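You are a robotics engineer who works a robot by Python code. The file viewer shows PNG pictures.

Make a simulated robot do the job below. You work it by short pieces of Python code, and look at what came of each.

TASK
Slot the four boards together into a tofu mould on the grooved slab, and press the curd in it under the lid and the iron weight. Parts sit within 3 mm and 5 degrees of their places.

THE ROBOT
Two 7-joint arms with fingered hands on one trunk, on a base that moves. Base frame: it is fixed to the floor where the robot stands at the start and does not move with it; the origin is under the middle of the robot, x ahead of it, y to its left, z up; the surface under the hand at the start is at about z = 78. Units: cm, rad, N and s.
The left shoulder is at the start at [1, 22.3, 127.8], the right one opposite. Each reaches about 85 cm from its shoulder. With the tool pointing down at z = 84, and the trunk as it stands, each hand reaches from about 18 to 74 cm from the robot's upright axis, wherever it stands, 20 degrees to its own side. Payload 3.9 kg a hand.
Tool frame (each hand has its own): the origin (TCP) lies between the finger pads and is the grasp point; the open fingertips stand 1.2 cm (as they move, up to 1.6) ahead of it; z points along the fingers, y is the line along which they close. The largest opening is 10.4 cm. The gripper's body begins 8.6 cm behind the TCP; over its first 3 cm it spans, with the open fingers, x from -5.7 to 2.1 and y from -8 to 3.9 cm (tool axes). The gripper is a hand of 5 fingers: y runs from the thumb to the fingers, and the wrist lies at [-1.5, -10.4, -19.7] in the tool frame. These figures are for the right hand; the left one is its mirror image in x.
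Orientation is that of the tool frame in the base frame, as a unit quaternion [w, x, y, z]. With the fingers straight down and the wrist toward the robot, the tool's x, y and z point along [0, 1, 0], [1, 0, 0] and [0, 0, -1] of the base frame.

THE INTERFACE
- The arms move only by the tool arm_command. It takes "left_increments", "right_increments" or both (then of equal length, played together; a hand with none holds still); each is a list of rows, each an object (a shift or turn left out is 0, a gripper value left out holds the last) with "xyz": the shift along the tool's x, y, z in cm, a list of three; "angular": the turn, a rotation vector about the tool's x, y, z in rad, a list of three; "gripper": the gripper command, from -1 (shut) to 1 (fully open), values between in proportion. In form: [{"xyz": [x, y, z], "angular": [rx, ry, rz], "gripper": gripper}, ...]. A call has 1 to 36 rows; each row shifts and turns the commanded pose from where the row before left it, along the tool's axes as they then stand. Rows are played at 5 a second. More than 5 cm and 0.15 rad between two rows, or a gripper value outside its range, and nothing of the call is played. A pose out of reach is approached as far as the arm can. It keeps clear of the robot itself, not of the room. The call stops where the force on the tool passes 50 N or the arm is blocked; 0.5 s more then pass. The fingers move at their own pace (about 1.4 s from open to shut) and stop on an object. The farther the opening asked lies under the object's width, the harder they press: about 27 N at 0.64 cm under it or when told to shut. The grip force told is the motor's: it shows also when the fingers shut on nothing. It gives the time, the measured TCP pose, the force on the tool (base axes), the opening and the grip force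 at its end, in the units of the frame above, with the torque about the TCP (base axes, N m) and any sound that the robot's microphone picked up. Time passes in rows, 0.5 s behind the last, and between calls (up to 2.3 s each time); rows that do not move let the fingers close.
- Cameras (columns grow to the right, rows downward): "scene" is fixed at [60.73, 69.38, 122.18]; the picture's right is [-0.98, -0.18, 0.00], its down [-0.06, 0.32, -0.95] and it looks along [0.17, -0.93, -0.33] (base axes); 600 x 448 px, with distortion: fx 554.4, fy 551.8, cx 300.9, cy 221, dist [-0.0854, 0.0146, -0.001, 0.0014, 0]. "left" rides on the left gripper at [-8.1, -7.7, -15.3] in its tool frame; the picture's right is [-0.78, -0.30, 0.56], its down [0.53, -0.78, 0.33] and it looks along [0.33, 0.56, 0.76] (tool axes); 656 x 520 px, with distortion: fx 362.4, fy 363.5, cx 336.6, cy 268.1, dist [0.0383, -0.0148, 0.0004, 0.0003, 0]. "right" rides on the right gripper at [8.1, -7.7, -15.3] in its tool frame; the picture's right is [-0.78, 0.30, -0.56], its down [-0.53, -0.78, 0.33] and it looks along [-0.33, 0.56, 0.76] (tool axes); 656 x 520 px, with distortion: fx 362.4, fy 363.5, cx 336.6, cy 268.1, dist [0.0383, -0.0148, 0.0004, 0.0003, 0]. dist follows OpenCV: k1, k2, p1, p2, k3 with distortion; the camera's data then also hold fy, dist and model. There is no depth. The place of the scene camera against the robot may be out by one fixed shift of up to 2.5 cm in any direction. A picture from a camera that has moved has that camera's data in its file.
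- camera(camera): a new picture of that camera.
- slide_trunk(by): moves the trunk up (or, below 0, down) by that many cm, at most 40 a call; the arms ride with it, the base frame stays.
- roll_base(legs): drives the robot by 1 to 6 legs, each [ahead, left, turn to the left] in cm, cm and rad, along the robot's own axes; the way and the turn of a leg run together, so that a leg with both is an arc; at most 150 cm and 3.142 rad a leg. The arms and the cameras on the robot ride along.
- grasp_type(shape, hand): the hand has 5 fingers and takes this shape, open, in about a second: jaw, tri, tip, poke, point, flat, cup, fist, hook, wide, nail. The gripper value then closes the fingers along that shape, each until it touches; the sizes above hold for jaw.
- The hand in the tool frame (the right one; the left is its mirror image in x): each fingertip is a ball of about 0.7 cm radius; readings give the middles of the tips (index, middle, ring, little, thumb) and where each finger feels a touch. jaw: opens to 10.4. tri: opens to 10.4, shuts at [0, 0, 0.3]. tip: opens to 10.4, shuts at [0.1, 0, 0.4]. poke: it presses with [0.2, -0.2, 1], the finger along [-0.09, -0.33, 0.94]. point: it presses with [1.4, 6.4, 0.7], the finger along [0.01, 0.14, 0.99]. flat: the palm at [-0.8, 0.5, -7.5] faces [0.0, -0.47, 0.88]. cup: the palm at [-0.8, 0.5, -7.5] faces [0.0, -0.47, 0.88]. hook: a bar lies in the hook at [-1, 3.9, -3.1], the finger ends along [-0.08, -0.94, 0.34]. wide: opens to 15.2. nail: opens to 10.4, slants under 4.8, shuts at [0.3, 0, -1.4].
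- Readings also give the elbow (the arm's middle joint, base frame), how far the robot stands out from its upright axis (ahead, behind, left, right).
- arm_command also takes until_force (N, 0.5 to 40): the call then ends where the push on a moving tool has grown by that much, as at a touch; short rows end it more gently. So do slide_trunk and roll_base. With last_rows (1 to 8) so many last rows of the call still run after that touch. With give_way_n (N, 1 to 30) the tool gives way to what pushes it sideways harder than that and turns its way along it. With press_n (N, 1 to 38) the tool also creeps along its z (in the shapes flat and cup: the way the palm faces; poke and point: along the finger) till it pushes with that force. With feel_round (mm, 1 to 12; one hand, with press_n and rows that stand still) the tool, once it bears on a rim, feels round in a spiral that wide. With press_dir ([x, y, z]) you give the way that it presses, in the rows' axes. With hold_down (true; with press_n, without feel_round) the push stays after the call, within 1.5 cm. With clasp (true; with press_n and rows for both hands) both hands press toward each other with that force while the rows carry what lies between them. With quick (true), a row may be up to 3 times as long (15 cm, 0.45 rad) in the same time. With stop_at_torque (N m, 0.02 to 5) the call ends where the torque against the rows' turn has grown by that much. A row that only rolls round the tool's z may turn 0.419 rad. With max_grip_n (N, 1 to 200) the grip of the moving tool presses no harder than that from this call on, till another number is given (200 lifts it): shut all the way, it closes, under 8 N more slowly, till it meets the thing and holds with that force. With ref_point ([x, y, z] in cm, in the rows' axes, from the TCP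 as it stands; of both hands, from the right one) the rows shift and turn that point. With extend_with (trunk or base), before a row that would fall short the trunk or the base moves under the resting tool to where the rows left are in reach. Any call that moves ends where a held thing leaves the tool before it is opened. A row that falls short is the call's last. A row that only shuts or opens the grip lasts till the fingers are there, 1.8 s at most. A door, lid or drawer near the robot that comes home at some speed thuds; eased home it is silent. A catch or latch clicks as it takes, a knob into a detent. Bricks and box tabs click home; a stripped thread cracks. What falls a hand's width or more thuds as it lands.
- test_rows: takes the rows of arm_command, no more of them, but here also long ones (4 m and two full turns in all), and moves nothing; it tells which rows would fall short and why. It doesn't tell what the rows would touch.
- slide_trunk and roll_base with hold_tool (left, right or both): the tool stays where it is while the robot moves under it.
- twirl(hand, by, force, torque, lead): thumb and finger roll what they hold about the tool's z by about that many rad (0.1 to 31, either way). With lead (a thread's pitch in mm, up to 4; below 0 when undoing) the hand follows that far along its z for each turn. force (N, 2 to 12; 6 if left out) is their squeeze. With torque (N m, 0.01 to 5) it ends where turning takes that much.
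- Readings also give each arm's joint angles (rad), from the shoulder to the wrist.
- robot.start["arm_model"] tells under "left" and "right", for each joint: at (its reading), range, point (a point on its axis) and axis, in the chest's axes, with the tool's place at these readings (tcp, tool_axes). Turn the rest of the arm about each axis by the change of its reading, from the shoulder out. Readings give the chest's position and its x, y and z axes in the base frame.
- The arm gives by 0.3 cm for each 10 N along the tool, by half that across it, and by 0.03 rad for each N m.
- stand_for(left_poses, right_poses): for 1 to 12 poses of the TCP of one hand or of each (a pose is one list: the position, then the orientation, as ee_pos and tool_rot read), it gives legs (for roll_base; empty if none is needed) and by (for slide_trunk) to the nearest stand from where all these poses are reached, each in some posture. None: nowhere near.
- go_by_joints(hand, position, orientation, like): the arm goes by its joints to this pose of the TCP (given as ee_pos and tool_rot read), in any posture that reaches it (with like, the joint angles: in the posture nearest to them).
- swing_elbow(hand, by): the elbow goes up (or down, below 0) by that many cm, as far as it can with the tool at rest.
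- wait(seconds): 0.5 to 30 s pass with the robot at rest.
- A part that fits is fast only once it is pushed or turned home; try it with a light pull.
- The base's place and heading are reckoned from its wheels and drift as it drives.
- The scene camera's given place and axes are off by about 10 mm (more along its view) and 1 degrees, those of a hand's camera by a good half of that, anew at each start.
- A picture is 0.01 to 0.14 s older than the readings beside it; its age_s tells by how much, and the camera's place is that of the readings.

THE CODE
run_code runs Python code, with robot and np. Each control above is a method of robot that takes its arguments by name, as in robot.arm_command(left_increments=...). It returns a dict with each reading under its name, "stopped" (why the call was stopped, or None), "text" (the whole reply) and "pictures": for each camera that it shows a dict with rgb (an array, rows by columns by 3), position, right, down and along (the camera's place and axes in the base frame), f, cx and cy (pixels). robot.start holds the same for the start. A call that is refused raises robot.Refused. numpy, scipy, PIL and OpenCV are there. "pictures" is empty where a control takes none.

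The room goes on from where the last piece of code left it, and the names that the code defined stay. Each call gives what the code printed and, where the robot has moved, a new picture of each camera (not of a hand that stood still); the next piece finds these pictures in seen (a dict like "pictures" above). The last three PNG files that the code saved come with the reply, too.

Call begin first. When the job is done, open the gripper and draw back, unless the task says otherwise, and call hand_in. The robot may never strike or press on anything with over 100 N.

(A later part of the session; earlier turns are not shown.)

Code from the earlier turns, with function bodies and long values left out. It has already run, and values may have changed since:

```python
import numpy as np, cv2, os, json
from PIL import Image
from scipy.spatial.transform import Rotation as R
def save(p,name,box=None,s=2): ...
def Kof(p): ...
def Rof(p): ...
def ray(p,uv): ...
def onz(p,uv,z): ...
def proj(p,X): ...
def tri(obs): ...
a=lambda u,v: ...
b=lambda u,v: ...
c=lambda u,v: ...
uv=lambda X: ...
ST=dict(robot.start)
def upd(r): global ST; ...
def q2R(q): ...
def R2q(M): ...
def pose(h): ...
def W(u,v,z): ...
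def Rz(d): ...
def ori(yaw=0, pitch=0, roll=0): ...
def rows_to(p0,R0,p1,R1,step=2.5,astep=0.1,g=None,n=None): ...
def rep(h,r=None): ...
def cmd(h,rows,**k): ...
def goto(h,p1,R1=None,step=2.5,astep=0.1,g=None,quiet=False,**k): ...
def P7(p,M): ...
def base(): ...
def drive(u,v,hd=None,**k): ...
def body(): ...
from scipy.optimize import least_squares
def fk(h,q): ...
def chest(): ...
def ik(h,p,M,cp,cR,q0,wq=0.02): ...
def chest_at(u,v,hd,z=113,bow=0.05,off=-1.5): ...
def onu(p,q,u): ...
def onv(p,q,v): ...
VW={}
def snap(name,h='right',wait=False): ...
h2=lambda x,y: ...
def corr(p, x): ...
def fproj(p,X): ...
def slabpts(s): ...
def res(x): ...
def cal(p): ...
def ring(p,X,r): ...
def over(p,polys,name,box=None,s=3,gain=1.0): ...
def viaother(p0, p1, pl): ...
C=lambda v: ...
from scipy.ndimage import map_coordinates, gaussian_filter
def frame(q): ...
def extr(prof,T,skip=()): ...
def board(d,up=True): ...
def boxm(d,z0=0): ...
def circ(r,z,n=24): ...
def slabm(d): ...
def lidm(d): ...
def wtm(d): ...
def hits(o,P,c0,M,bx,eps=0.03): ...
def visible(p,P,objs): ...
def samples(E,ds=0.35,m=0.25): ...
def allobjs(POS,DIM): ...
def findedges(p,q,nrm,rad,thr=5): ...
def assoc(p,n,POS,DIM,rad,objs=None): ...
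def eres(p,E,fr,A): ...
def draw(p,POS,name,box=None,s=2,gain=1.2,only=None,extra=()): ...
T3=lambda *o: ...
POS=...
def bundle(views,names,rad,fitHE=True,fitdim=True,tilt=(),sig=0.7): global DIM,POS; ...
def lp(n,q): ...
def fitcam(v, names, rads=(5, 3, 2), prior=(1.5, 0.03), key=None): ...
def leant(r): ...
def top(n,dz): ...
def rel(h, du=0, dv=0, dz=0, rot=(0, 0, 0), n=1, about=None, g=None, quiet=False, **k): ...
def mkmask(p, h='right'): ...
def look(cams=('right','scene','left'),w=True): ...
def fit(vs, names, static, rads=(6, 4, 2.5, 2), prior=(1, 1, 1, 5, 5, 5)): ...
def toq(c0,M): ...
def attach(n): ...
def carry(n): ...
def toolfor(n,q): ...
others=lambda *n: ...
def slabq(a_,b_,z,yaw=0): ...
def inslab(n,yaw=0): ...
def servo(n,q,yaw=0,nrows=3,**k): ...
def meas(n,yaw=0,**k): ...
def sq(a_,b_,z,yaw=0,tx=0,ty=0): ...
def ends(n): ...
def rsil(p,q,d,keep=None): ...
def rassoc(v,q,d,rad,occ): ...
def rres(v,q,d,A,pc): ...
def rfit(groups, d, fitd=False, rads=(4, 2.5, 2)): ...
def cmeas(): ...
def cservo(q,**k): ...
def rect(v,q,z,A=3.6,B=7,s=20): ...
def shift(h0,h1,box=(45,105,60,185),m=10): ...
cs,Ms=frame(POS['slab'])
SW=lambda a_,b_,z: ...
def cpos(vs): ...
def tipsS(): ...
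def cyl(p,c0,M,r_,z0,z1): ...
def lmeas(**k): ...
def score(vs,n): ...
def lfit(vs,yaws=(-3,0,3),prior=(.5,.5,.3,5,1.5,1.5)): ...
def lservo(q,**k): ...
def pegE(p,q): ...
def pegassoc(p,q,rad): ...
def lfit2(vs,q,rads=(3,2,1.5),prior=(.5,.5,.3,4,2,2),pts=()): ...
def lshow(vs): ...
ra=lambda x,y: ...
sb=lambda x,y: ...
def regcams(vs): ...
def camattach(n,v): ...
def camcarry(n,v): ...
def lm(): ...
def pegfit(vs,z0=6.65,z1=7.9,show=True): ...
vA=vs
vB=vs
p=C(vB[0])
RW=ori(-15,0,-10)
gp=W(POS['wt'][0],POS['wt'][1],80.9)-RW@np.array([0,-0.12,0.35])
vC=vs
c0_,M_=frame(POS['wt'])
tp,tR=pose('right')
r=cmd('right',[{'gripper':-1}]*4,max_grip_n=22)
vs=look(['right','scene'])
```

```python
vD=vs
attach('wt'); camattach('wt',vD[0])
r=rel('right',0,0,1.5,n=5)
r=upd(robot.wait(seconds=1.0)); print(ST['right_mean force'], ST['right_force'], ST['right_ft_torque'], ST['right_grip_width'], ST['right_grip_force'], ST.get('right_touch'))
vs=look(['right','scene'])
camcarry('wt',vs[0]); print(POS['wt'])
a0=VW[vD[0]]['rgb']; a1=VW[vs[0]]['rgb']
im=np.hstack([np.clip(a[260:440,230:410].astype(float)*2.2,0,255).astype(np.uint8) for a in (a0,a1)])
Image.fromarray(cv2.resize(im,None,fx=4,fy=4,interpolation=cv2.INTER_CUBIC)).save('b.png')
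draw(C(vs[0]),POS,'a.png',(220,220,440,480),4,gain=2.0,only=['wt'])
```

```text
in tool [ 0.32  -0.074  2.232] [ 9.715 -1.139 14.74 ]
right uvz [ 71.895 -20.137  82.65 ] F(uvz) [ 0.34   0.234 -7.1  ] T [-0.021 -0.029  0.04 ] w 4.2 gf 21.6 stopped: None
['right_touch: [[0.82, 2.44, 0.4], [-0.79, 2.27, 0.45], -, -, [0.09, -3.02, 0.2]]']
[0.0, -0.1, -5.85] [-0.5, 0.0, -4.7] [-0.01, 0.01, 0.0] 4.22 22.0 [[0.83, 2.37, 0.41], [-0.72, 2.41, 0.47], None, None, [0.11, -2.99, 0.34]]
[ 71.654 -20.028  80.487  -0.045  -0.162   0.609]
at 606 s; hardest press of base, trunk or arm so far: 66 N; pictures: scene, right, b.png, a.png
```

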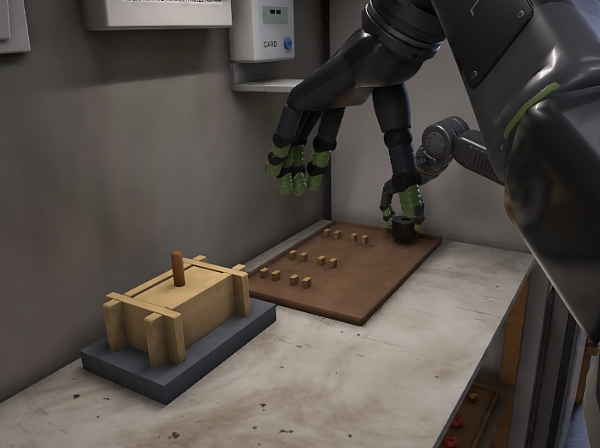

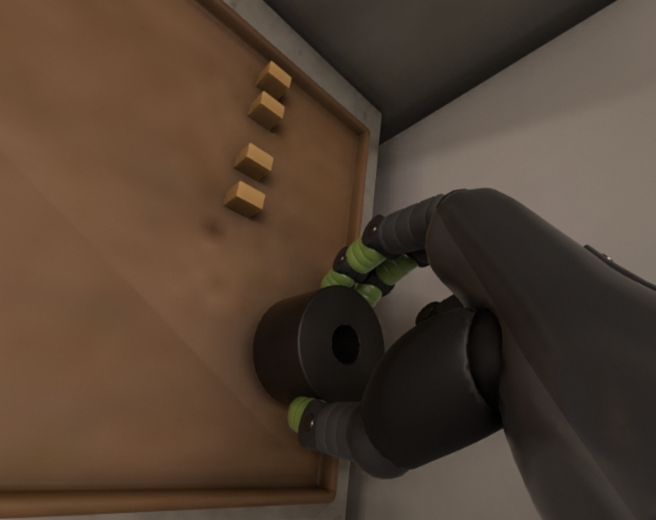

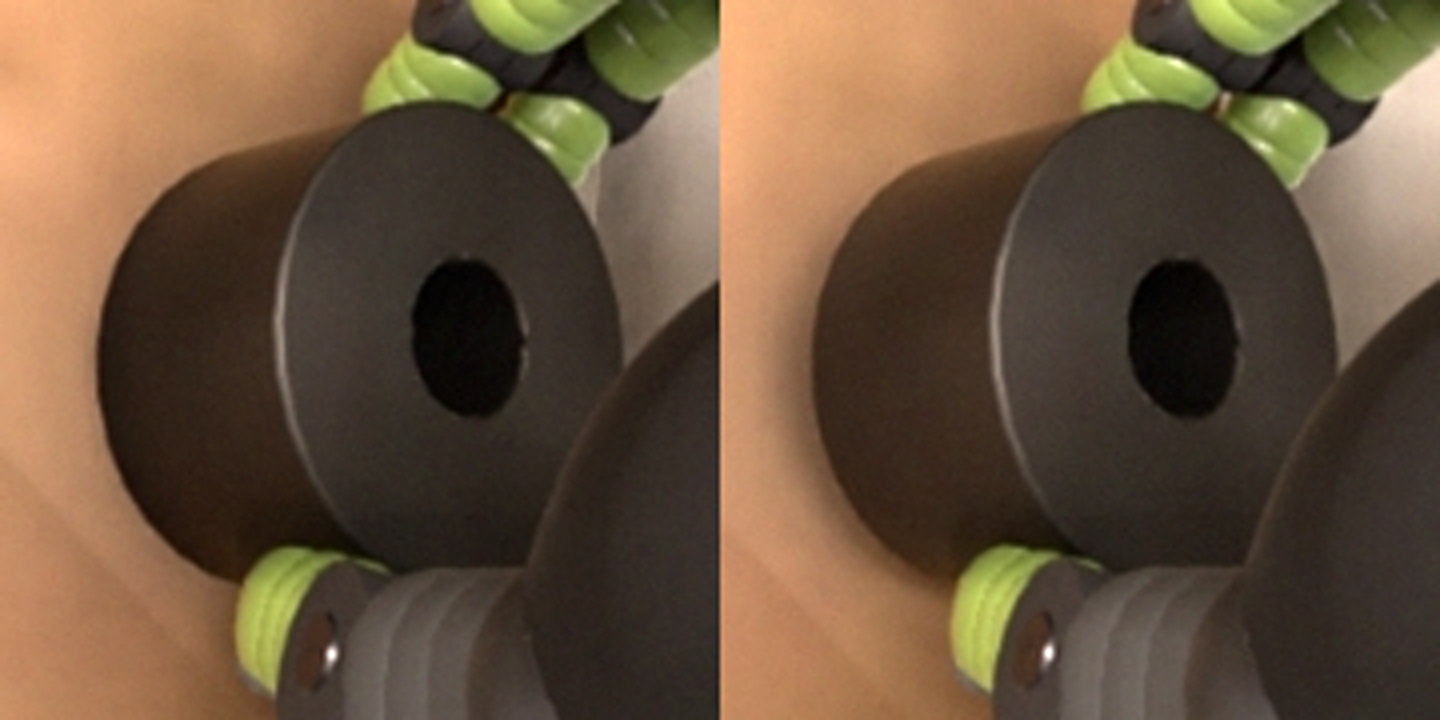

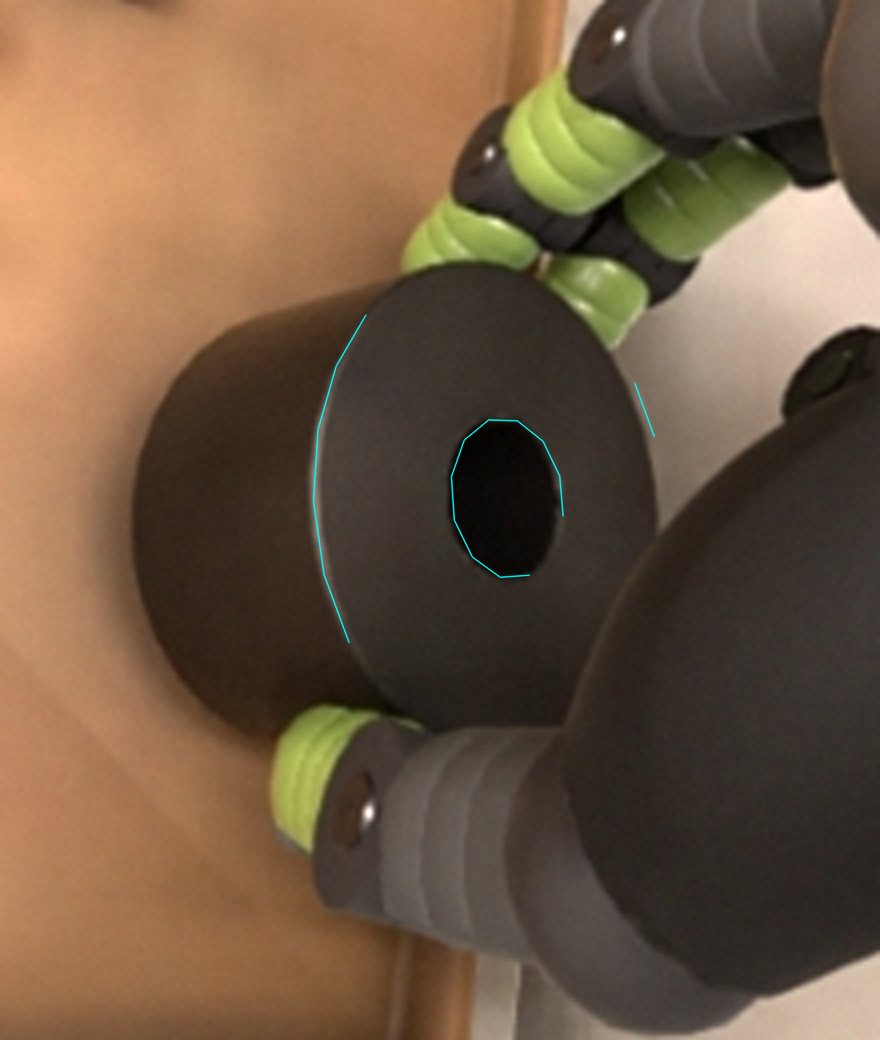

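```python
vE=vs
r=goto('right',W(71.6,-16.5,86),RW,step=1.0); print(leant(r))
r=goto('right',W(71,-7,90),RW,step=1.6); print(leant(r)); body()
r=goto('right',W(72,6,94),RW,step=2.0); print(leant(r)); body()
vs=look(['right','scene'])
a0=VW[vE[0]]['rgb']; a1=VW[vs[0]]['rgb']
im=np.hstack([np.clip(a[260:440,230:410].astype(float)*2.2,0,255).astype(np.uint8) for a in (a0,a1)])
Image.fromarray(cv2.resize(im,None,fx=4,fy=4,interpolation=cv2.INTER_CUBIC)).save('b.png')
```

```text
right uvz [ 71.589 -16.462  86.05 ] F(uvz) [ 0.186 -0.784 -6.4  ] T [-0.008 -0.035 -0.04 ] w 4.22 gf 21.7 stopped: None
  err [-0.011  0.038  0.05 ] ang [0.026 0.215 0.208]
['right_touch: [[0.76, 2.44, 0.38], [-0.78, 2.44, 0.35], -, -, [0.19, -3.04, 0.29]]']
right uvz [71.064 -6.921 89.95 ] F(uvz) [-0.21   0.562 -5.7  ] T [ 0.026 -0.012 -0.01 ] w 4.15 gf 22.0 stopped: None
  err [ 0.064  0.079 -0.05 ] ang [-0.232 -0.303  0.156]
['right_touch: [[0.79, 2.39, 0.43], [-0.72, 2.48, 0.46], -, -, [0.02, -2.92, 0.32]]']
elbows L [ 25.901  68.413 112.24 ] R [34.557 -5.678 95.55 ] chest [  9.807  31.649 117.57 ] [ 0.941  0.335 -0.039] trunk [-29.0, 10.2] out [45.9, 37.3, 27.9, 75.2]
right uvz [72.121  5.986 94.01 ] F(uvz) [ 0.398  0.362 -5.4  ] T [-0.019 -0.007 -0.01 ] w 4.19 gf 22.1 stopped: None
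  err [ 0.121 -0.014  0.01 ] ang [ 0.148 -0.13  -0.391]
['right_touch: [[0.8, 2.43, 0.42], [-0.72, 2.28, 0.41], -, -, [0.06, -3.0, 0.3]]']
elbows L [ 26.11   68.171 112.08 ] R [41.57  -4.304 97.33 ] chest [  9.838  31.682 117.53 ] [ 0.941  0.335 -0.039] trunk [-29.0, 10.2] out [45.9, 37.3, 27.9, 66.0]
at 612 s; hardest press of base, trunk or arm so far: 66 N; pictures: scene, right, b.png
```

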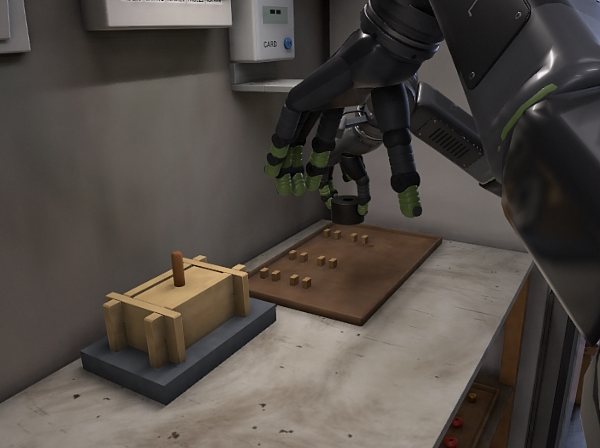

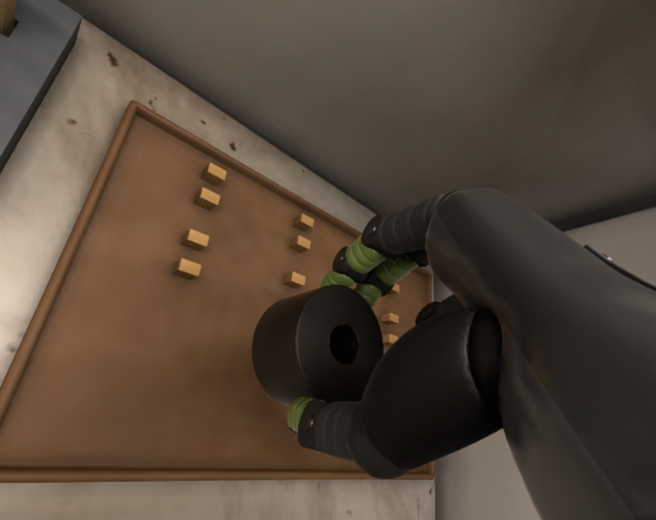

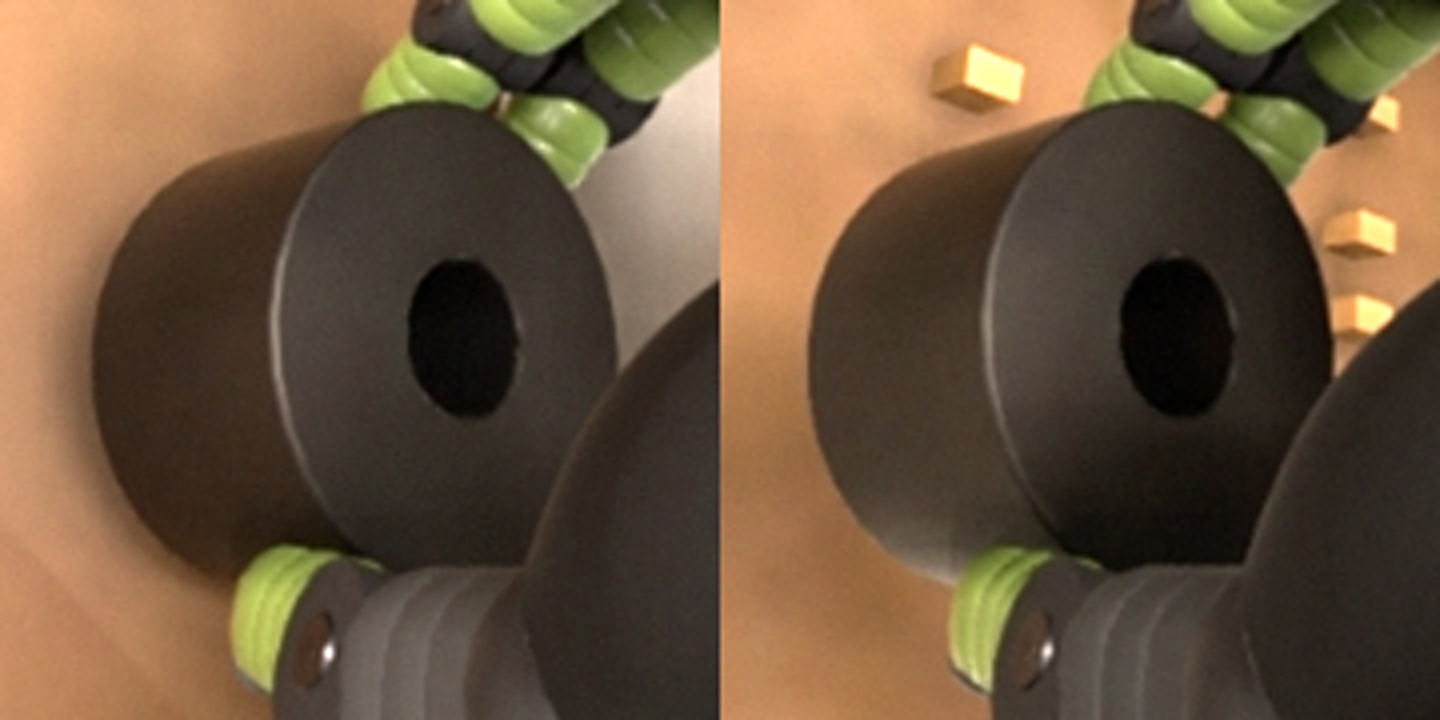

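```python
vF=vs
tgt=SW(-0.04,-0.02,13.0); print(uv(tgt))
off=np.array([0.32,-0.074,2.32])
r=goto('right',W(77,21,97),RW,step=2.2); print(leant(r))
r=goto('right',tgt-RW@off+np.array([0,0,0.5]),RW,step=1.6); print(leant(r)); body()
r=rel('right',0,0,-0.5,n=2)
vs=look(['right','scene','left'])
vG=vs
regcams(vs)
camcarry('wt',vs[0]); print(POS['wt'])
for v_,nm_ in zip(vs,'abc'):
    p=C(v_); px=fproj(p,SW(0,0,12))[0]
    hw={'a':130,'b':60,'c':70}[nm_]
    draw(p,POS,nm_+'.png',(int(px[0]-hw),int(max(0,px[1]-hw)),int(px[0]+hw),int(px[1]+hw)),900/(2*hw),gain=1.8,only=['wt'])
```

```text
[84.404 33.793 94.148]
right uvz [77.013 21.171 96.89 ] F(uvz) [ 0.421 -0.27  -5.3  ] T [ 0.013 -0.006  0.01 ] w 4.19 gf 22.0 stopped: None
  err [ 0.013  0.171 -0.11 ] ang [-0.032  0.057  0.12 ]
['right_touch: [[0.86, 2.32, 0.39], [-0.7, 2.28, 0.42], -, -, [0.1, -2.97, 0.26]]']
right uvz [84.382 33.642 96.99 ] F(uvz) [ 0.257 -0.117 -5.7  ] T [-0.012 -0.026 -0.01 ] w 4.17 gf 22.0 stopped: None
  err [-0.116 -0.217  0.001] ang [-0.244 -0.052  0.036]
['right_touch: [[0.81, 2.42, 0.44], [-0.74, 2.38, 0.32], -, -, [0.12, -3.04, 0.32]]']
elbows L [ 25.969  68.289 112.23 ] R [ 56.337  18.619 103.2  ] chest [  9.923  31.767 117.36 ] [ 0.941  0.335 -0.041] trunk [-29.0, 10.2] out [61.8, 37.2, 28.0, 52.7]
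right uvz [84.264 33.672 96.52 ] F(uvz) [-0.421  0.27  -5.8  ] T [ 0.033 -0.03  -0.03 ] w 4.17 gf 22.2 stopped: None
['right_touch: [[0.79, 2.41, 0.41], [-0.71, 2.24, 0.4], -, -, [0.12, -2.94, 0.31]]']
[84.078 33.633 94.32  -0.304 -0.62   0.354]
at 619 s; hardest press of base, trunk or arm so far: 66 N; pictures: scene, right, a.png, b.png, c.png
```

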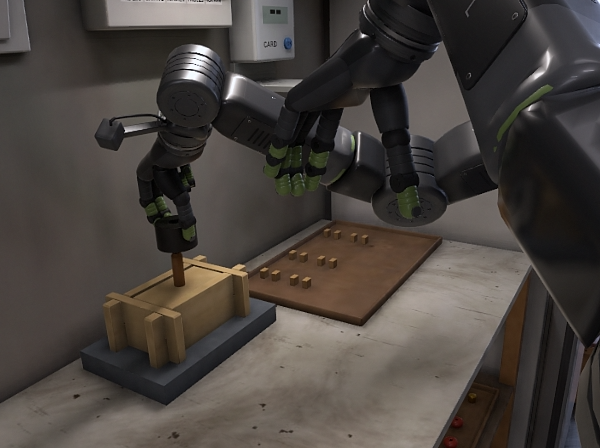

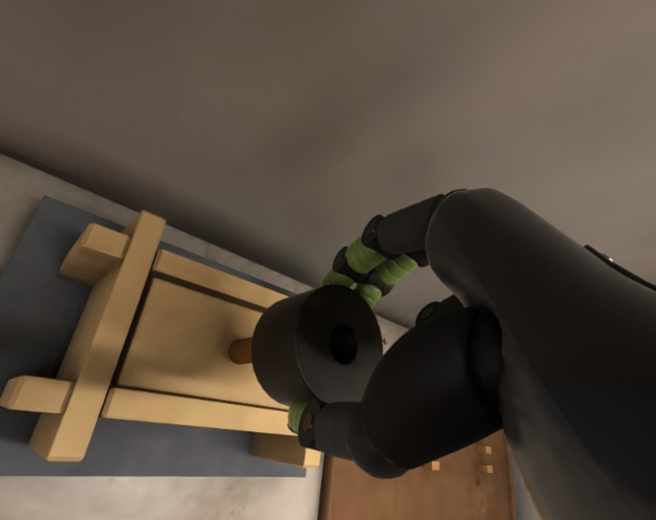

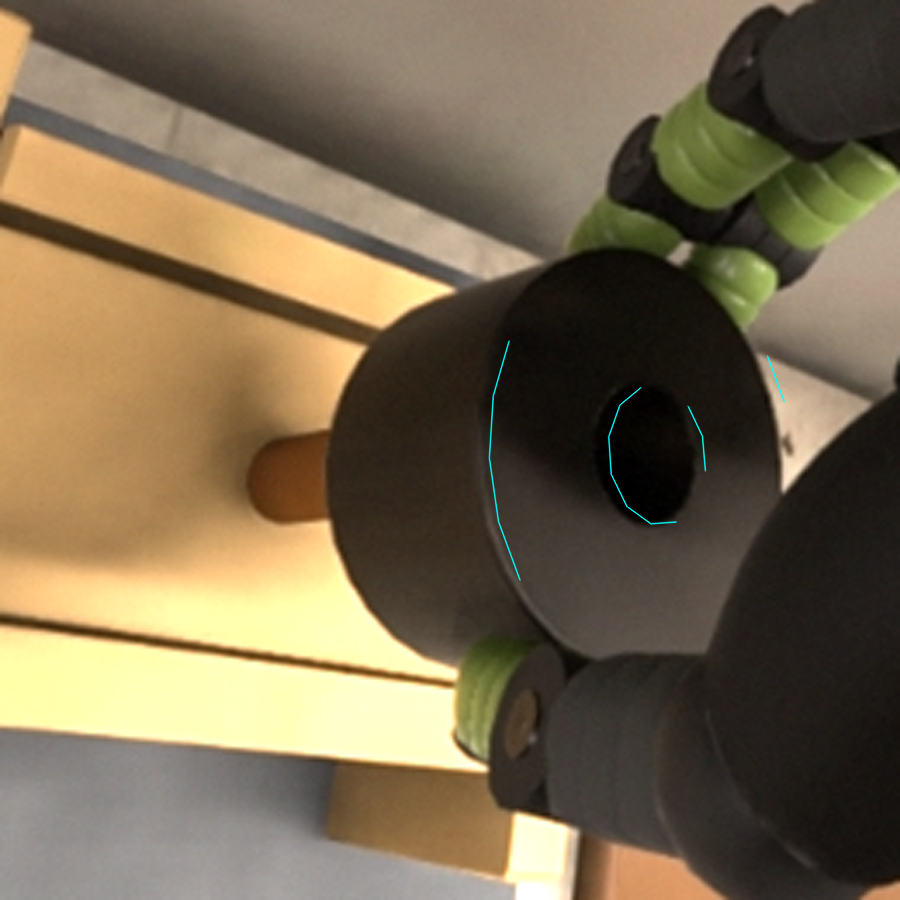

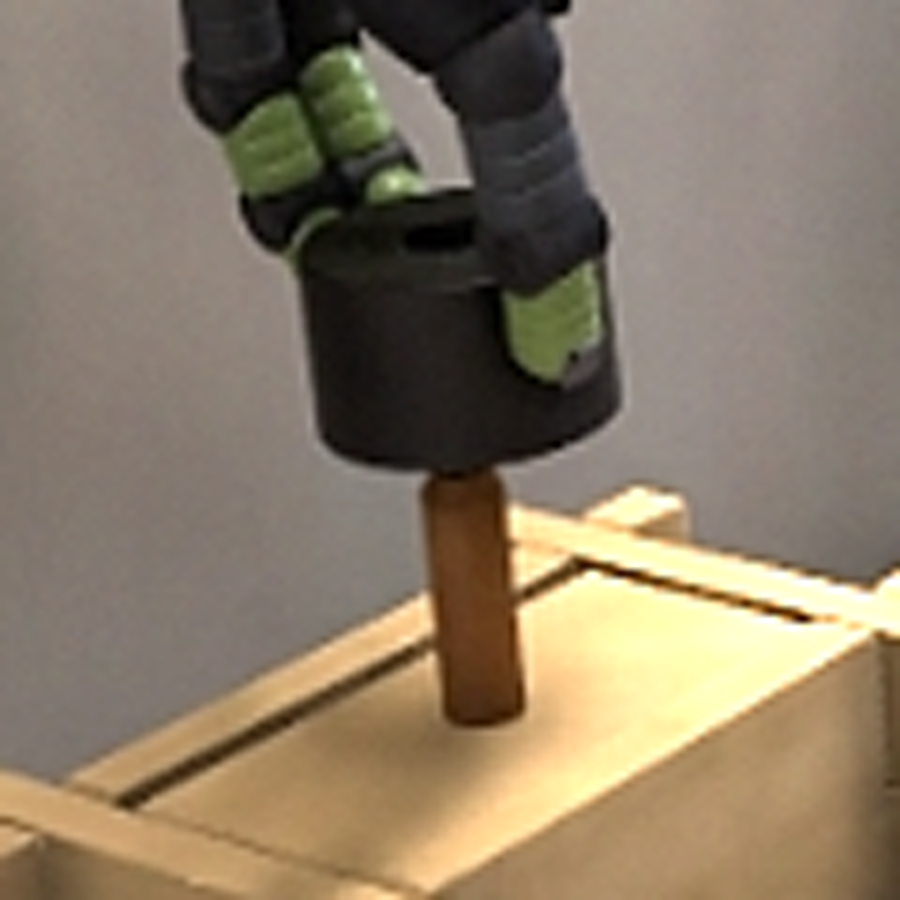

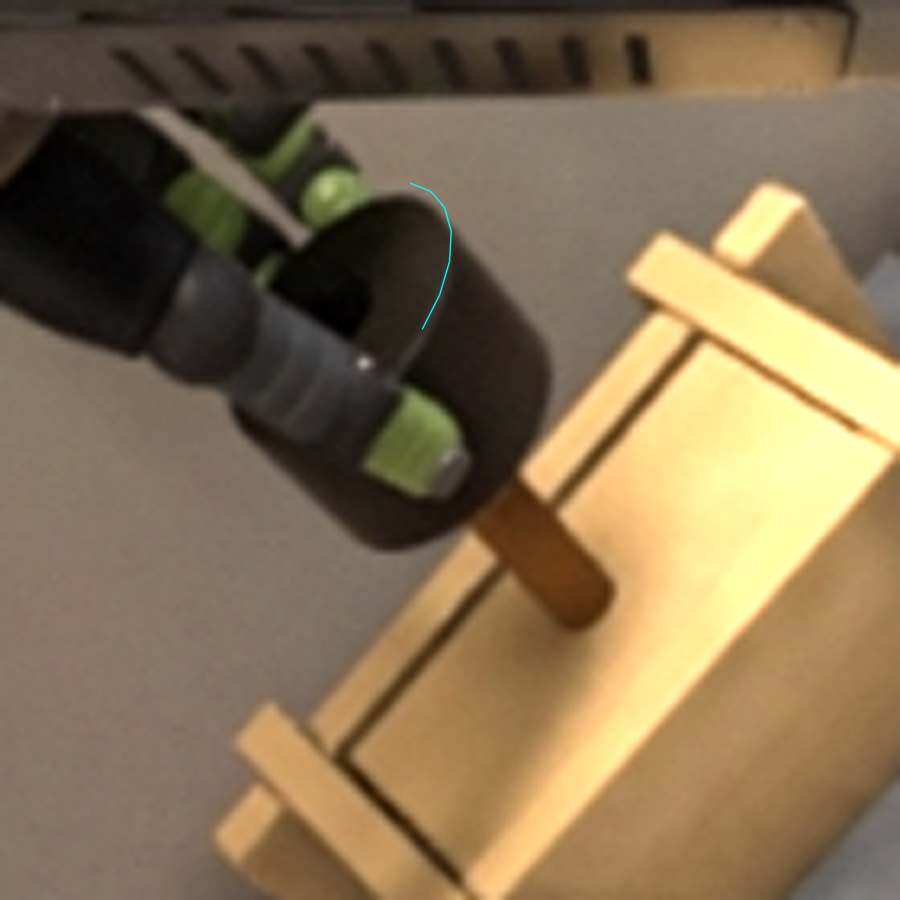

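```python
from scipy.spatial import ConvexHull
def cylpts(x,rad_,h_,bev=0.08,n=72):
    # x: a,b,z (slab frame, bottom centre), ta,tb tilt slopes (deg)
    ax=np.array([np.tan(np.radians(x[3])),np.tan(np.radians(x[4])),1.0]); ax/=np.linalg.norm(ax)
    e1=np.cross([0,1,0],ax); e1/=np.linalg.norm(e1); e2=np.cross(ax,e1)
    t_=np.linspace(0,2*np.pi,n,endpoint=False)
    ci=np.outer(np.cos(t_),e1)+np.outer(np.sin(t_),e2)
    P=np.vstack([x[:3]+ci*rr+ax*zz for rr,zz in [(rad_-bev,0),(rad_,bev),(rad_,h_-bev),(rad_-bev,h_)]])
    return cs+P@Ms.T
def hull2(p,P):
    q=fproj(p,P); H=ConvexHull(q); return q[H.vertices],H.equations
def hsample(poly,step):
    Q=[];N=[]
    cl=np.vstack([poly,poly[:1]]); seg=np.diff(cl,axis=0); L_=np.linalg.norm(seg,axis=1); cum=np.r_[0,np.cumsum(L_)]
    cen=poly.mean(0)
    for s_ in np.arange(0,cum[-1],step):
        i=min(np.searchsorted(cum,s_,side='right')-1,len(L_)-1); q=cl[i]+seg[i]*(s_-cum[i])/L_[i]
        n=np.array([seg[i,1],-seg[i,0]])/L_[i]
        if n@(q-cen)<0:n=-n
        Q.append(q);N.append(n)
    return np.array(Q),np.array(N)
def darkedge(p,Q,N,rad_):
    im=p['rgb'].astype(float); lin=im
    out=[]
    ts=np.arange(-rad_-2,rad_+2.01,0.25)
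    for q,n in zip(Q,N):
        xy=q[None]+ts[:,None]*n
        if xy.min()<1 or xy[:,0].max()>im.shape[1]-2 or xy[:,1].max()>im.shape[0]-2: continue
        pr=np.stack([map_coordinates(lin[...,k],[xy[:,1],xy[:,0]],order=1) for k in range(3)],1)
        gr=pr.mean(1); d=np.convolve(np.gradient(gr),np.ones(3)/3,'same'); d[:8]=0; d[-8:]=0
        i=int(np.argmax(d)); 
        lo=gr[max(0,i-8)]; hi=gr[min(len(gr)-1,i+8)]
        o=pr[min(len(gr)-1,i+8)]; inn=pr[max(0,i-8)]
        if hi-lo<18 or lo>55: continue
        if o[1]>o[0]*1.03 and o[1]>o[2]*1.3: continue   # green pad outside
        if inn[1]>inn[0]*1.1 and inn[1]>inn[2]*1.3: continue
        seg=gr[max(0,i-8):i+9]; tt=ts[max(0,i-8):i+9]
        mid=(lo+hi)/2; j=np.where((seg[:-1]<mid)&(seg[1:]>=mid))[0]
        if len(j)==0: continue
        j=j[0]; t0_=tt[j]+0.25*(mid-seg[j])/(seg[j+1]-seg[j])
        out.append(q+t0_*n)
    return np.array(out).reshape(-1,2)
def sdist(eq,E): return (E@eq[:,:2].T+eq[:,2]).max(1)
def wfit(vs,x0,rads=(5,3,2),show=True,WR=2.8,WH=3.38):
    x=np.array(x0,float); ps=[C(v) for v in vs]
    for rd in rads:
        Es=[]
        for p in ps:
            poly,eq=hull2(p,cylpts(x,WR,WH)); Q,N=hsample(poly,2.0); Es.append(darkedge(p,Q,N,rd))
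        def f(y):
            o=[]
            for k,(p,E) in enumerate(zip(ps,Es)):
                if len(E)==0: continue
                poly,eq=hull2(p,cylpts(y[:5],WR,WH)); o.append(sdist(eq,E)-y[5+k])
            o.append(y[5:]/0.15)
            return np.concatenate(o)
        sol=least_squares(f,np.r_[x,np.zeros(len(ps))],loss='cauchy',f_scale=0.3,x_scale=[.1,.1,.1,1,1]+[.3]*len(ps),diff_step=None)
        x=sol.x[:5]
    print('weight (slab frame) a,b,z,ta,tb',np.round(x,3),'bias',np.round(sol.x[5:],2))
    for k,(v,p,E) in enumerate(zip(vs,ps,Es)):
        poly,eq=hull2(p,cylpts(x,WR,WH)); d=sdist(eq,E) if len(E) else np.array([0]); print('  ',v,len(E),'med|d|',np.round(np.median(abs(d)),2))
        if show:
            cen=poly.mean(0); hw=int(np.ptp(poly,axis=0).max()*1.0); s=600/(2*hw)
            A=np.array([[s,0,-s*(cen[0]-hw)],[0,s,-s*(cen[1]-hw)]])
            im=cv2.warpAffine(np.clip(p['rgb']*1.8,0,255).astype(np.uint8),A,(600,600),flags=cv2.INTER_CUBIC)
            T=lambda q:(q@A[:,:2].T+A[:,2])
            cv2.polylines(im,[np.round(T(poly)*16).astype(np.int32)],True,(0,255,255),1,cv2.LINE_AA,4)
            pp,_=hull2(p,cylpts(np.array([PEGXY[0],PEGXY[1],6.65,0,0]),0.77,5.0,bev=0.2))
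            cv2.polylines(im,[np.round(T(pp)*16).astype(np.int32)],True,(0,255,0),1,cv2.LINE_AA,4)
            for e in T(E): cv2.circle(im,(int(round(e[0])),int(round(e[1]))),1,(255,0,0),-1)
            ims_.append(im) if k else None
            if k==0: ims_=[im]
    if show: Image.fromarray(np.hstack(ims_)).save('a.png')
    return x
PEGXY=[-0.04,-0.02]
c0_,M_=frame(POS['wt']); l=Ms.T@(c0_-cs); print(l)
xw=wfit(vG,[l[0],l[1],l[2]-0.1,0,0])
```

```text
[-0.369 -0.174 13.172]
weight (slab frame) a,b,z,ta,tb [-0.307 -0.204 12.928 -2.224  3.792] bias [ 0.75 -0.13 -0.09]
   right_127 106 med|d| 0.76
   scene_127 45 med|d| 0.23
   left_127 60 med|d| 0.33
at 619 s; hardest press of base, trunk or arm so far: 66 N; pictures: a.png
```

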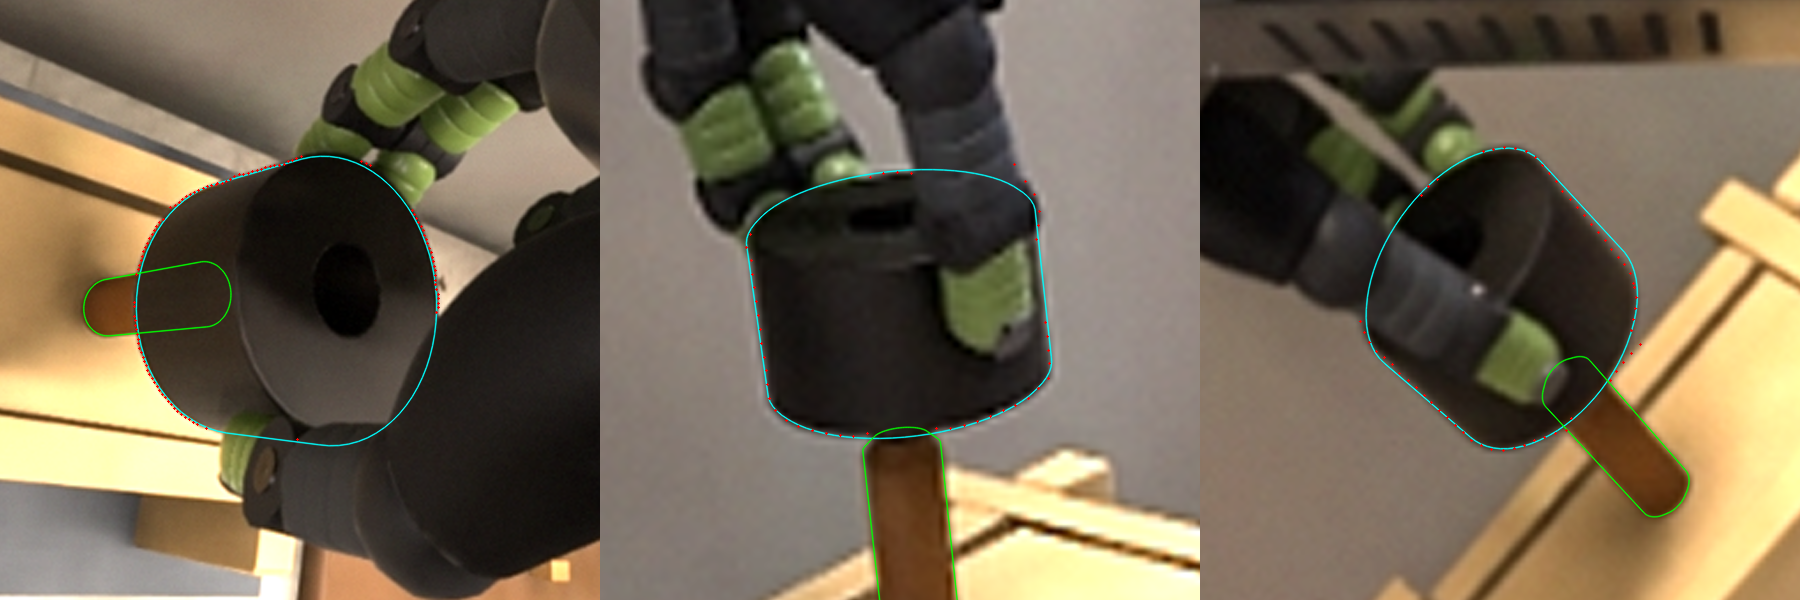

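```python
def wfit2(vs,x0,free,rads=(4,2.5,2),WR=2.8,WH=3.38,bev=0.08,quiet=False):
    z0=np.r_[x0,WR,WH].astype(float); ps=[C(v) for v in vs]; free=np.array(free)
    z=z0.copy()
    for rd in rads:
        Es=[]
        for p in ps:
            poly,eq=hull2(p,cylpts(z[:5],z[5],z[6],bev)); Q,N=hsample(poly,2.0); Es.append(darkedge(p,Q,N,rd))
        def f(y):
            zz=z.copy(); zz[free]=y; o=[]
            for p,E in zip(ps,Es):
                if len(E)==0: continue
                poly,eq=hull2(p,cylpts(zz[:5],zz[5],zz[6],bev)); o.append(sdist(eq,E))
            return np.concatenate(o)
        sol=least_squares(f,z[free],loss='cauchy',f_scale=0.3,x_scale=np.array([.1,.1,.1,1,1,.1,.1])[free])
        z[free]=sol.x
    J=sol.jac; sd_=np.sqrt(np.diag(np.linalg.pinv(J.T@J)))*0.3
    if not quiet: print(vs,np.round(z,3),'sd',np.round(sd_,2),'med',np.round(np.median(abs(sol.fun)),2),[len(E) for E in Es])
    return z
l0=Ms.T@(W(71.77,-20.1,78.91)-cs)
for v_ in (vB[0],vC[0],vD[0]):
    z=wfit2([v_],np.r_[l0,0,0],[0,1,5,6])
for v_ in (vB[0],vC[0],vD[0]):
    wfit2([v_],np.r_[l0,0,0],[0,1,2,3,4],WR=z[5],WH=z[6])
print('now')
zz=wfit2(vG,xw,[0,1,2,3,4,5,6])
wfit2(vG,xw,[0,1,2,3,4],WR=z[5],WH=z[6])
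wfit2(vG[:1],xw,[0,1,2,3,4],WR=z[5],WH=z[6])
wfit2(vG[1:],xw,[0,1,2,3,4],WR=z[5],WH=z[6])
```

```text
['right_122'] [-13.78  -53.521  -2.234   0.      0.      2.755   3.584] sd [0.   0.01 0.01 0.02] med 0.07 [111]
['right_123'] [-13.709 -53.531  -2.234   0.      0.      2.743   3.571] sd [0.   0.01 0.01 0.01] med 0.09 [122]
['right_124'] [-13.716 -53.526  -2.234   0.      0.      2.745   3.561] sd [0.   0.01 0.01 0.01] med 0.08 [104]
['right_122'] [-13.798 -53.469  -2.145   0.135   0.231   2.745   3.561] sd [0.01 0.01 0.01 0.24 0.51] med 0.07 [111]
['right_123'] [-13.705 -53.522  -2.221  -0.308  -0.178   2.745   3.561] sd [0.01 0.01 0.01 0.23 0.34] med 0.09 [121]
['right_124'] [-13.709 -53.522  -2.233  -0.46   -0.213   2.745   3.561] sd [0.01 0.01 0.01 0.33 0.37] med 0.08 [105]
now
['right_127', 'scene_127', 'left_127'] [-0.354 -0.096 12.823  0.55   0.944  2.768  3.639] sd [0.01 0.01 0.02 0.3  0.34 0.01 0.02] med 0.18 [109, 46, 60]
['right_127', 'scene_127', 'left_127'] [-0.347 -0.068 12.834 -0.166  0.886  2.745  3.561] sd [0.01 0.01 0.01 0.34 0.28] med 0.22 [108, 44, 59]
['right_127'] [-0.4    0.04  13.04   0.497  1.131  2.745  3.561] sd [0.01 0.02 0.01 0.29 0.42] med 0.1 [107]
['scene_127', 'left_127'] [-0.389 -0.096 12.847 -0.285  1.3    2.745  3.561] sd [0.02 0.02 0.01 0.48 0.36] med 0.13 [46, 60]
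at 619 s; hardest press of base, trunk or arm so far: 66 N; pictures: none, as the robot has not moved
```

```python
WR_,WH_=2.755,3.59
d=Ms@np.array([0.32,0.06,-0.6]); du=uv(d); print(du)
r=rel('right',du[0],du[1],du[2],n=3,until_force=4)
vs=look(['right','scene','left']); vH=vs
regcams(vs)
z=wfit2(vs,[-0.04,-0.02,12.23,0,1],[0,1,2,3,4],WR=WR_,WH=WH_)
wfit2(vs[1:],z[:5],[0,1,2,3,4],WR=WR_,WH=WH_)
def wshow(vs,x,name='a.png'):
    ims_=[]
    for v in vs:
        p=C(v); poly,eq=hull2(p,cylpts(np.array(x[:5]),WR_,WH_))
        cen=poly.mean(0); hw=int(np.ptp(poly,axis=0).max()*1.15); s=600/(2*hw)
        A=np.array([[s,0,-s*(cen[0]-hw)],[0,s,-s*(cen[1]-hw)]])
        im=cv2.warpAffine(np.clip(p['rgb']*1.8,0,255).astype(np.uint8),A,(600,600),flags=cv2.INTER_CUBIC)
        T=lambda q:(q@A[:,:2].T+A[:,2])
        cv2.polylines(im,[np.round(T(poly)*16).astype(np.int32)],True,(0,255,255),1,cv2.LINE_AA,4)
        pp,_=hull2(p,cylpts(np.array([PEGXY[0],PEGXY[1],6.65,0,0]),0.77,5.0,bev=0.2))
        cv2.polylines(im,[np.round(T(pp)*16).astype(np.int32)],True,(0,255,0),1,cv2.LINE_AA,4)
        ims_.append(im)
    Image.fromarray(np.hstack(ims_)).save(name)
wshow(vs,z)
```

```text
[ 0.319  0.066 -0.6  ]
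right uvz [84.716 33.692 96.02 ] F(uvz) [ 0.69  -0.703 -5.7  ] T [ 0.028  0.011 -0.03 ] w 4.17 gf 21.3 stopped: None
['right_touch: [[0.8, 2.33, 0.39], [-0.74, 2.28, 0.44], -, -, [0.08, -2.95, 0.32]]']
['right_128', 'scene_128', 'left_128'] [-0.041 -0.012 12.282 -0.565  1.847  2.755  3.59 ] sd [0.01 0.01 0.01 0.32 0.36] med 0.26 [103, 43, 60]
['scene_128', 'left_128'] [-0.101 -0.028 12.244  0.445  1.362  2.755  3.59 ] sd [0.02 0.02 0.01 0.41 0.38] med 0.14 [46, 61]
at 621 s; hardest press of base, trunk or arm so far: 66 N; pictures: scene, right, a.png
```

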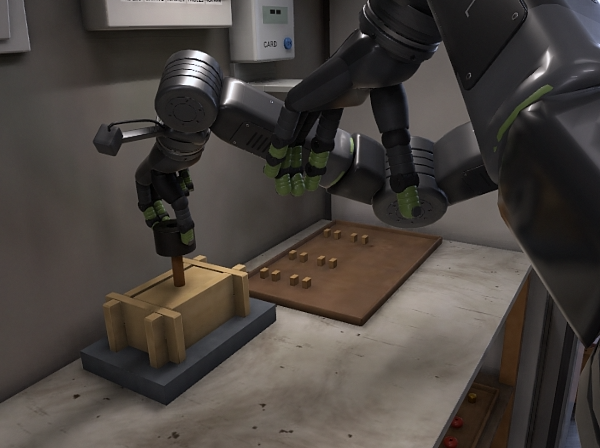

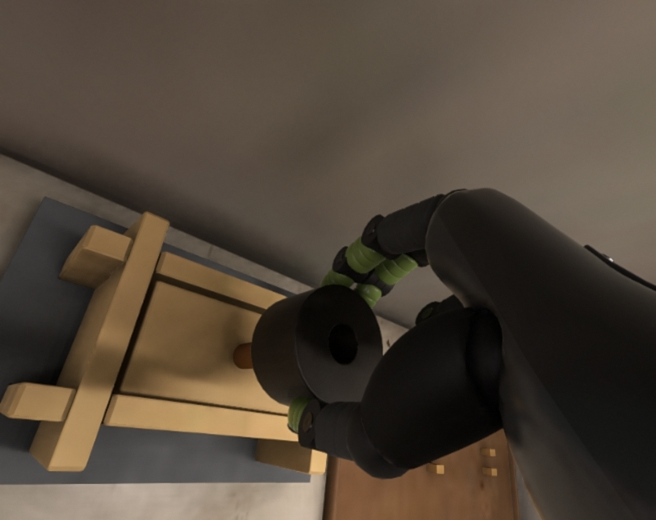

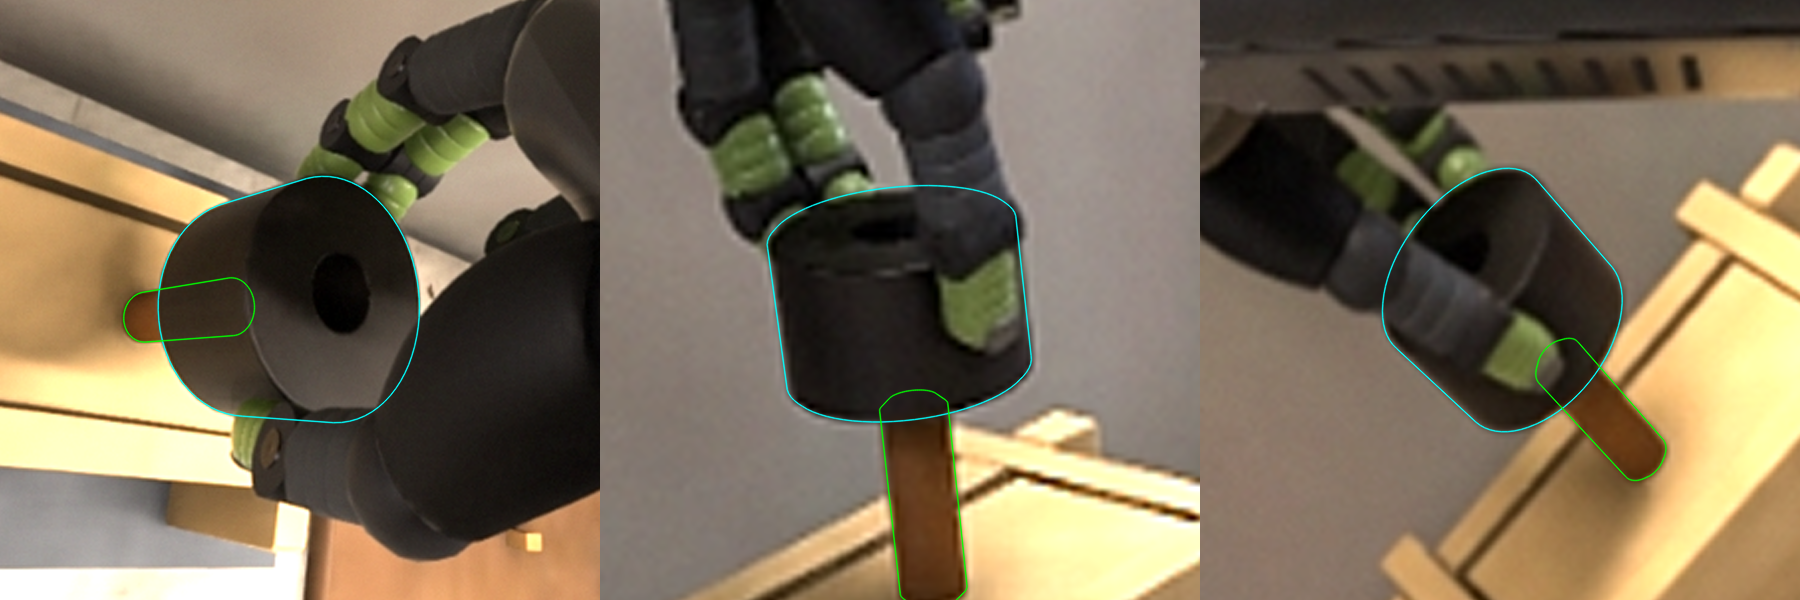

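```python
tp,tR=pose('right')
axu=Ms[:,0]; rv=axu*np.radians(1.3)
Rm=R.from_rotvec(rv).as_matrix()
print('axis after',Ms.T@(Rm@(Ms@np.array([0,np.tan(np.radians(1.5)),1]))))
bot=SW(-0.06,-0.02,12.26)
sh=(Rm-np.eye(3))@(tp-bot)+Ms@np.array([0.02,0,0])
r=cmd('right',[{'xyz':list(tR.T@sh/2),'angular':list(tR.T@rv/2)}]*2)
r=rel('right',0,0,-1.8,n=9,until_force=3)
r=upd(robot.wait(seconds=0.6)); print(uv(np.array(ST['right_mean force'])))
vs=look(['right','scene','left']); vI=vs
regcams(vs)
z=wfit2(vs,[-0.04,-0.02,10.45,0,0],[0,1,2,3,4],WR=WR_,WH=WH_)
wfit2(vs[1:],z[:5],[0,1,2,3,4],WR=WR_,WH=WH_)
wshow(vs,z)
```

```text
axis after [-0.     0.003  1.   ]
right uvz [84.731 33.537 94.14 ] F(uvz) [-0.457 -0.491 -5.2  ] T [-0.036 -0.046  0.01 ] w 4.17 gf 21.8 stopped: None
['right_touch: [[0.88, 2.48, 0.37], [-0.73, 2.24, 0.38], -, -, [0.15, -2.97, 0.3]]']
[ 0.189  0.124 -5.69 ]
['right_129', 'scene_129', 'left_129'] [-0.071 -0.029 10.472  0.055  0.723  2.755  3.59 ] sd [0.01 0.01 0.01 0.35 0.35] med 0.22 [101, 44, 56]
['scene_129', 'left_129'] [-0.107 -0.052 10.418  0.92   0.152  2.755  3.59 ] sd [0.02 0.02 0.02 0.5  0.38] med 0.13 [44, 56]
at 625 s; hardest press of base, trunk or arm so far: 66 N; pictures: scene, right, a.png
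```

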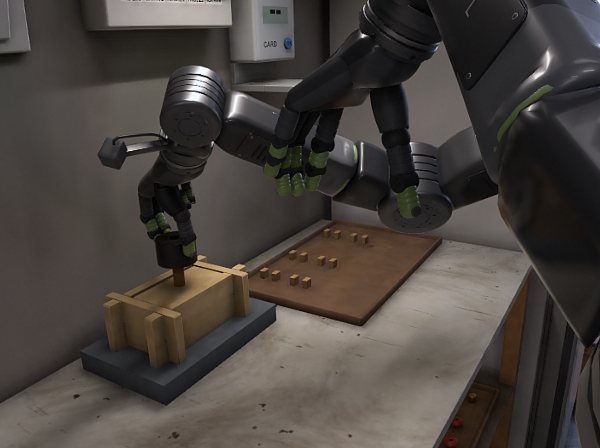

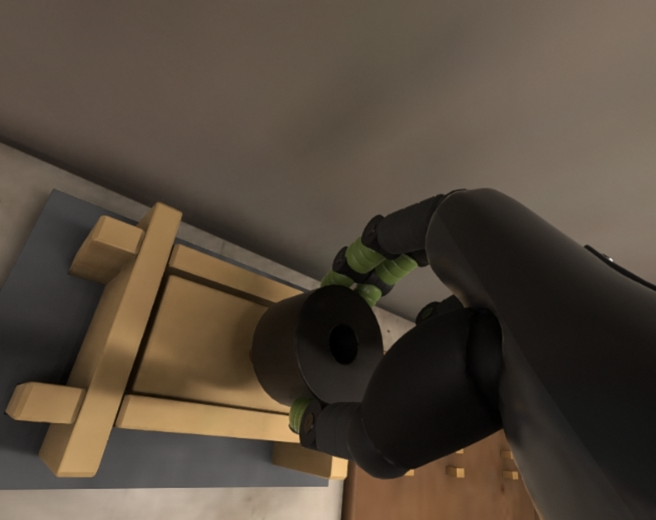

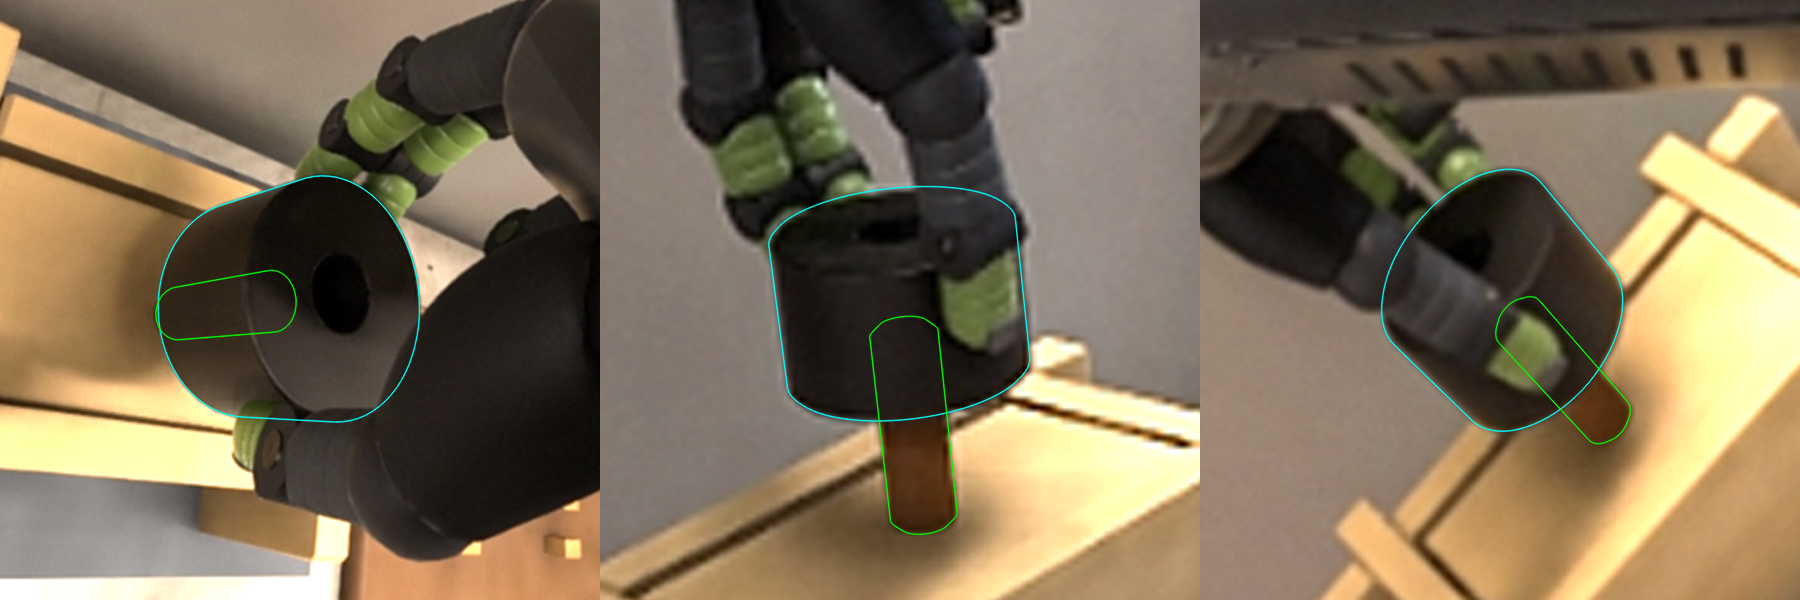

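```python
r=rel('right',0.03,0,-3.3,n=12,until_force=3)
r=upd(robot.wait(seconds=0.6)); print(uv(np.array(ST['right_mean force'])))
vs=look(['right','scene','left']); vJ=vs
regcams(vs)
z=wfit2(vs,[-0.04,-0.02,7.15,0,0],[0,1,2,3,4],WR=WR_,WH=WH_)
wfit2(vs[1:],z[:5],[0,1,2,3,4],WR=WR_,WH=WH_)
wshow(vs,z)
```

```text
right uvz [84.622 33.571 91.   ] F(uvz) [ 0.141  0.48  -5.2  ] T [ 0.02  -0.025  0.03 ] w 4.17 gf 22.0 stopped: None
['right_touch: [[0.75, 2.43, 0.36], [-0.67, 2.3, 0.41], -, -, [0.17, -3.0, 0.32]]']
[ 0.148 -0.169 -5.42 ]
['right_130', 'scene_130', 'left_130'] [-0.136 -0.014  7.178 -1.015  1.192  2.755  3.59 ] sd [0.01 0.01 0.01 0.38 0.43] med 0.24 [95, 43, 57]
['scene_130', 'left_130'] [-0.112 -0.049  7.113 -0.587  0.784  2.755  3.59 ] sd [0.03 0.02 0.02 0.76 0.47] med 0.11 [42, 57]
at 629 s; hardest press of base, trunk or arm so far: 66 N; pictures: scene, right, a.png
```

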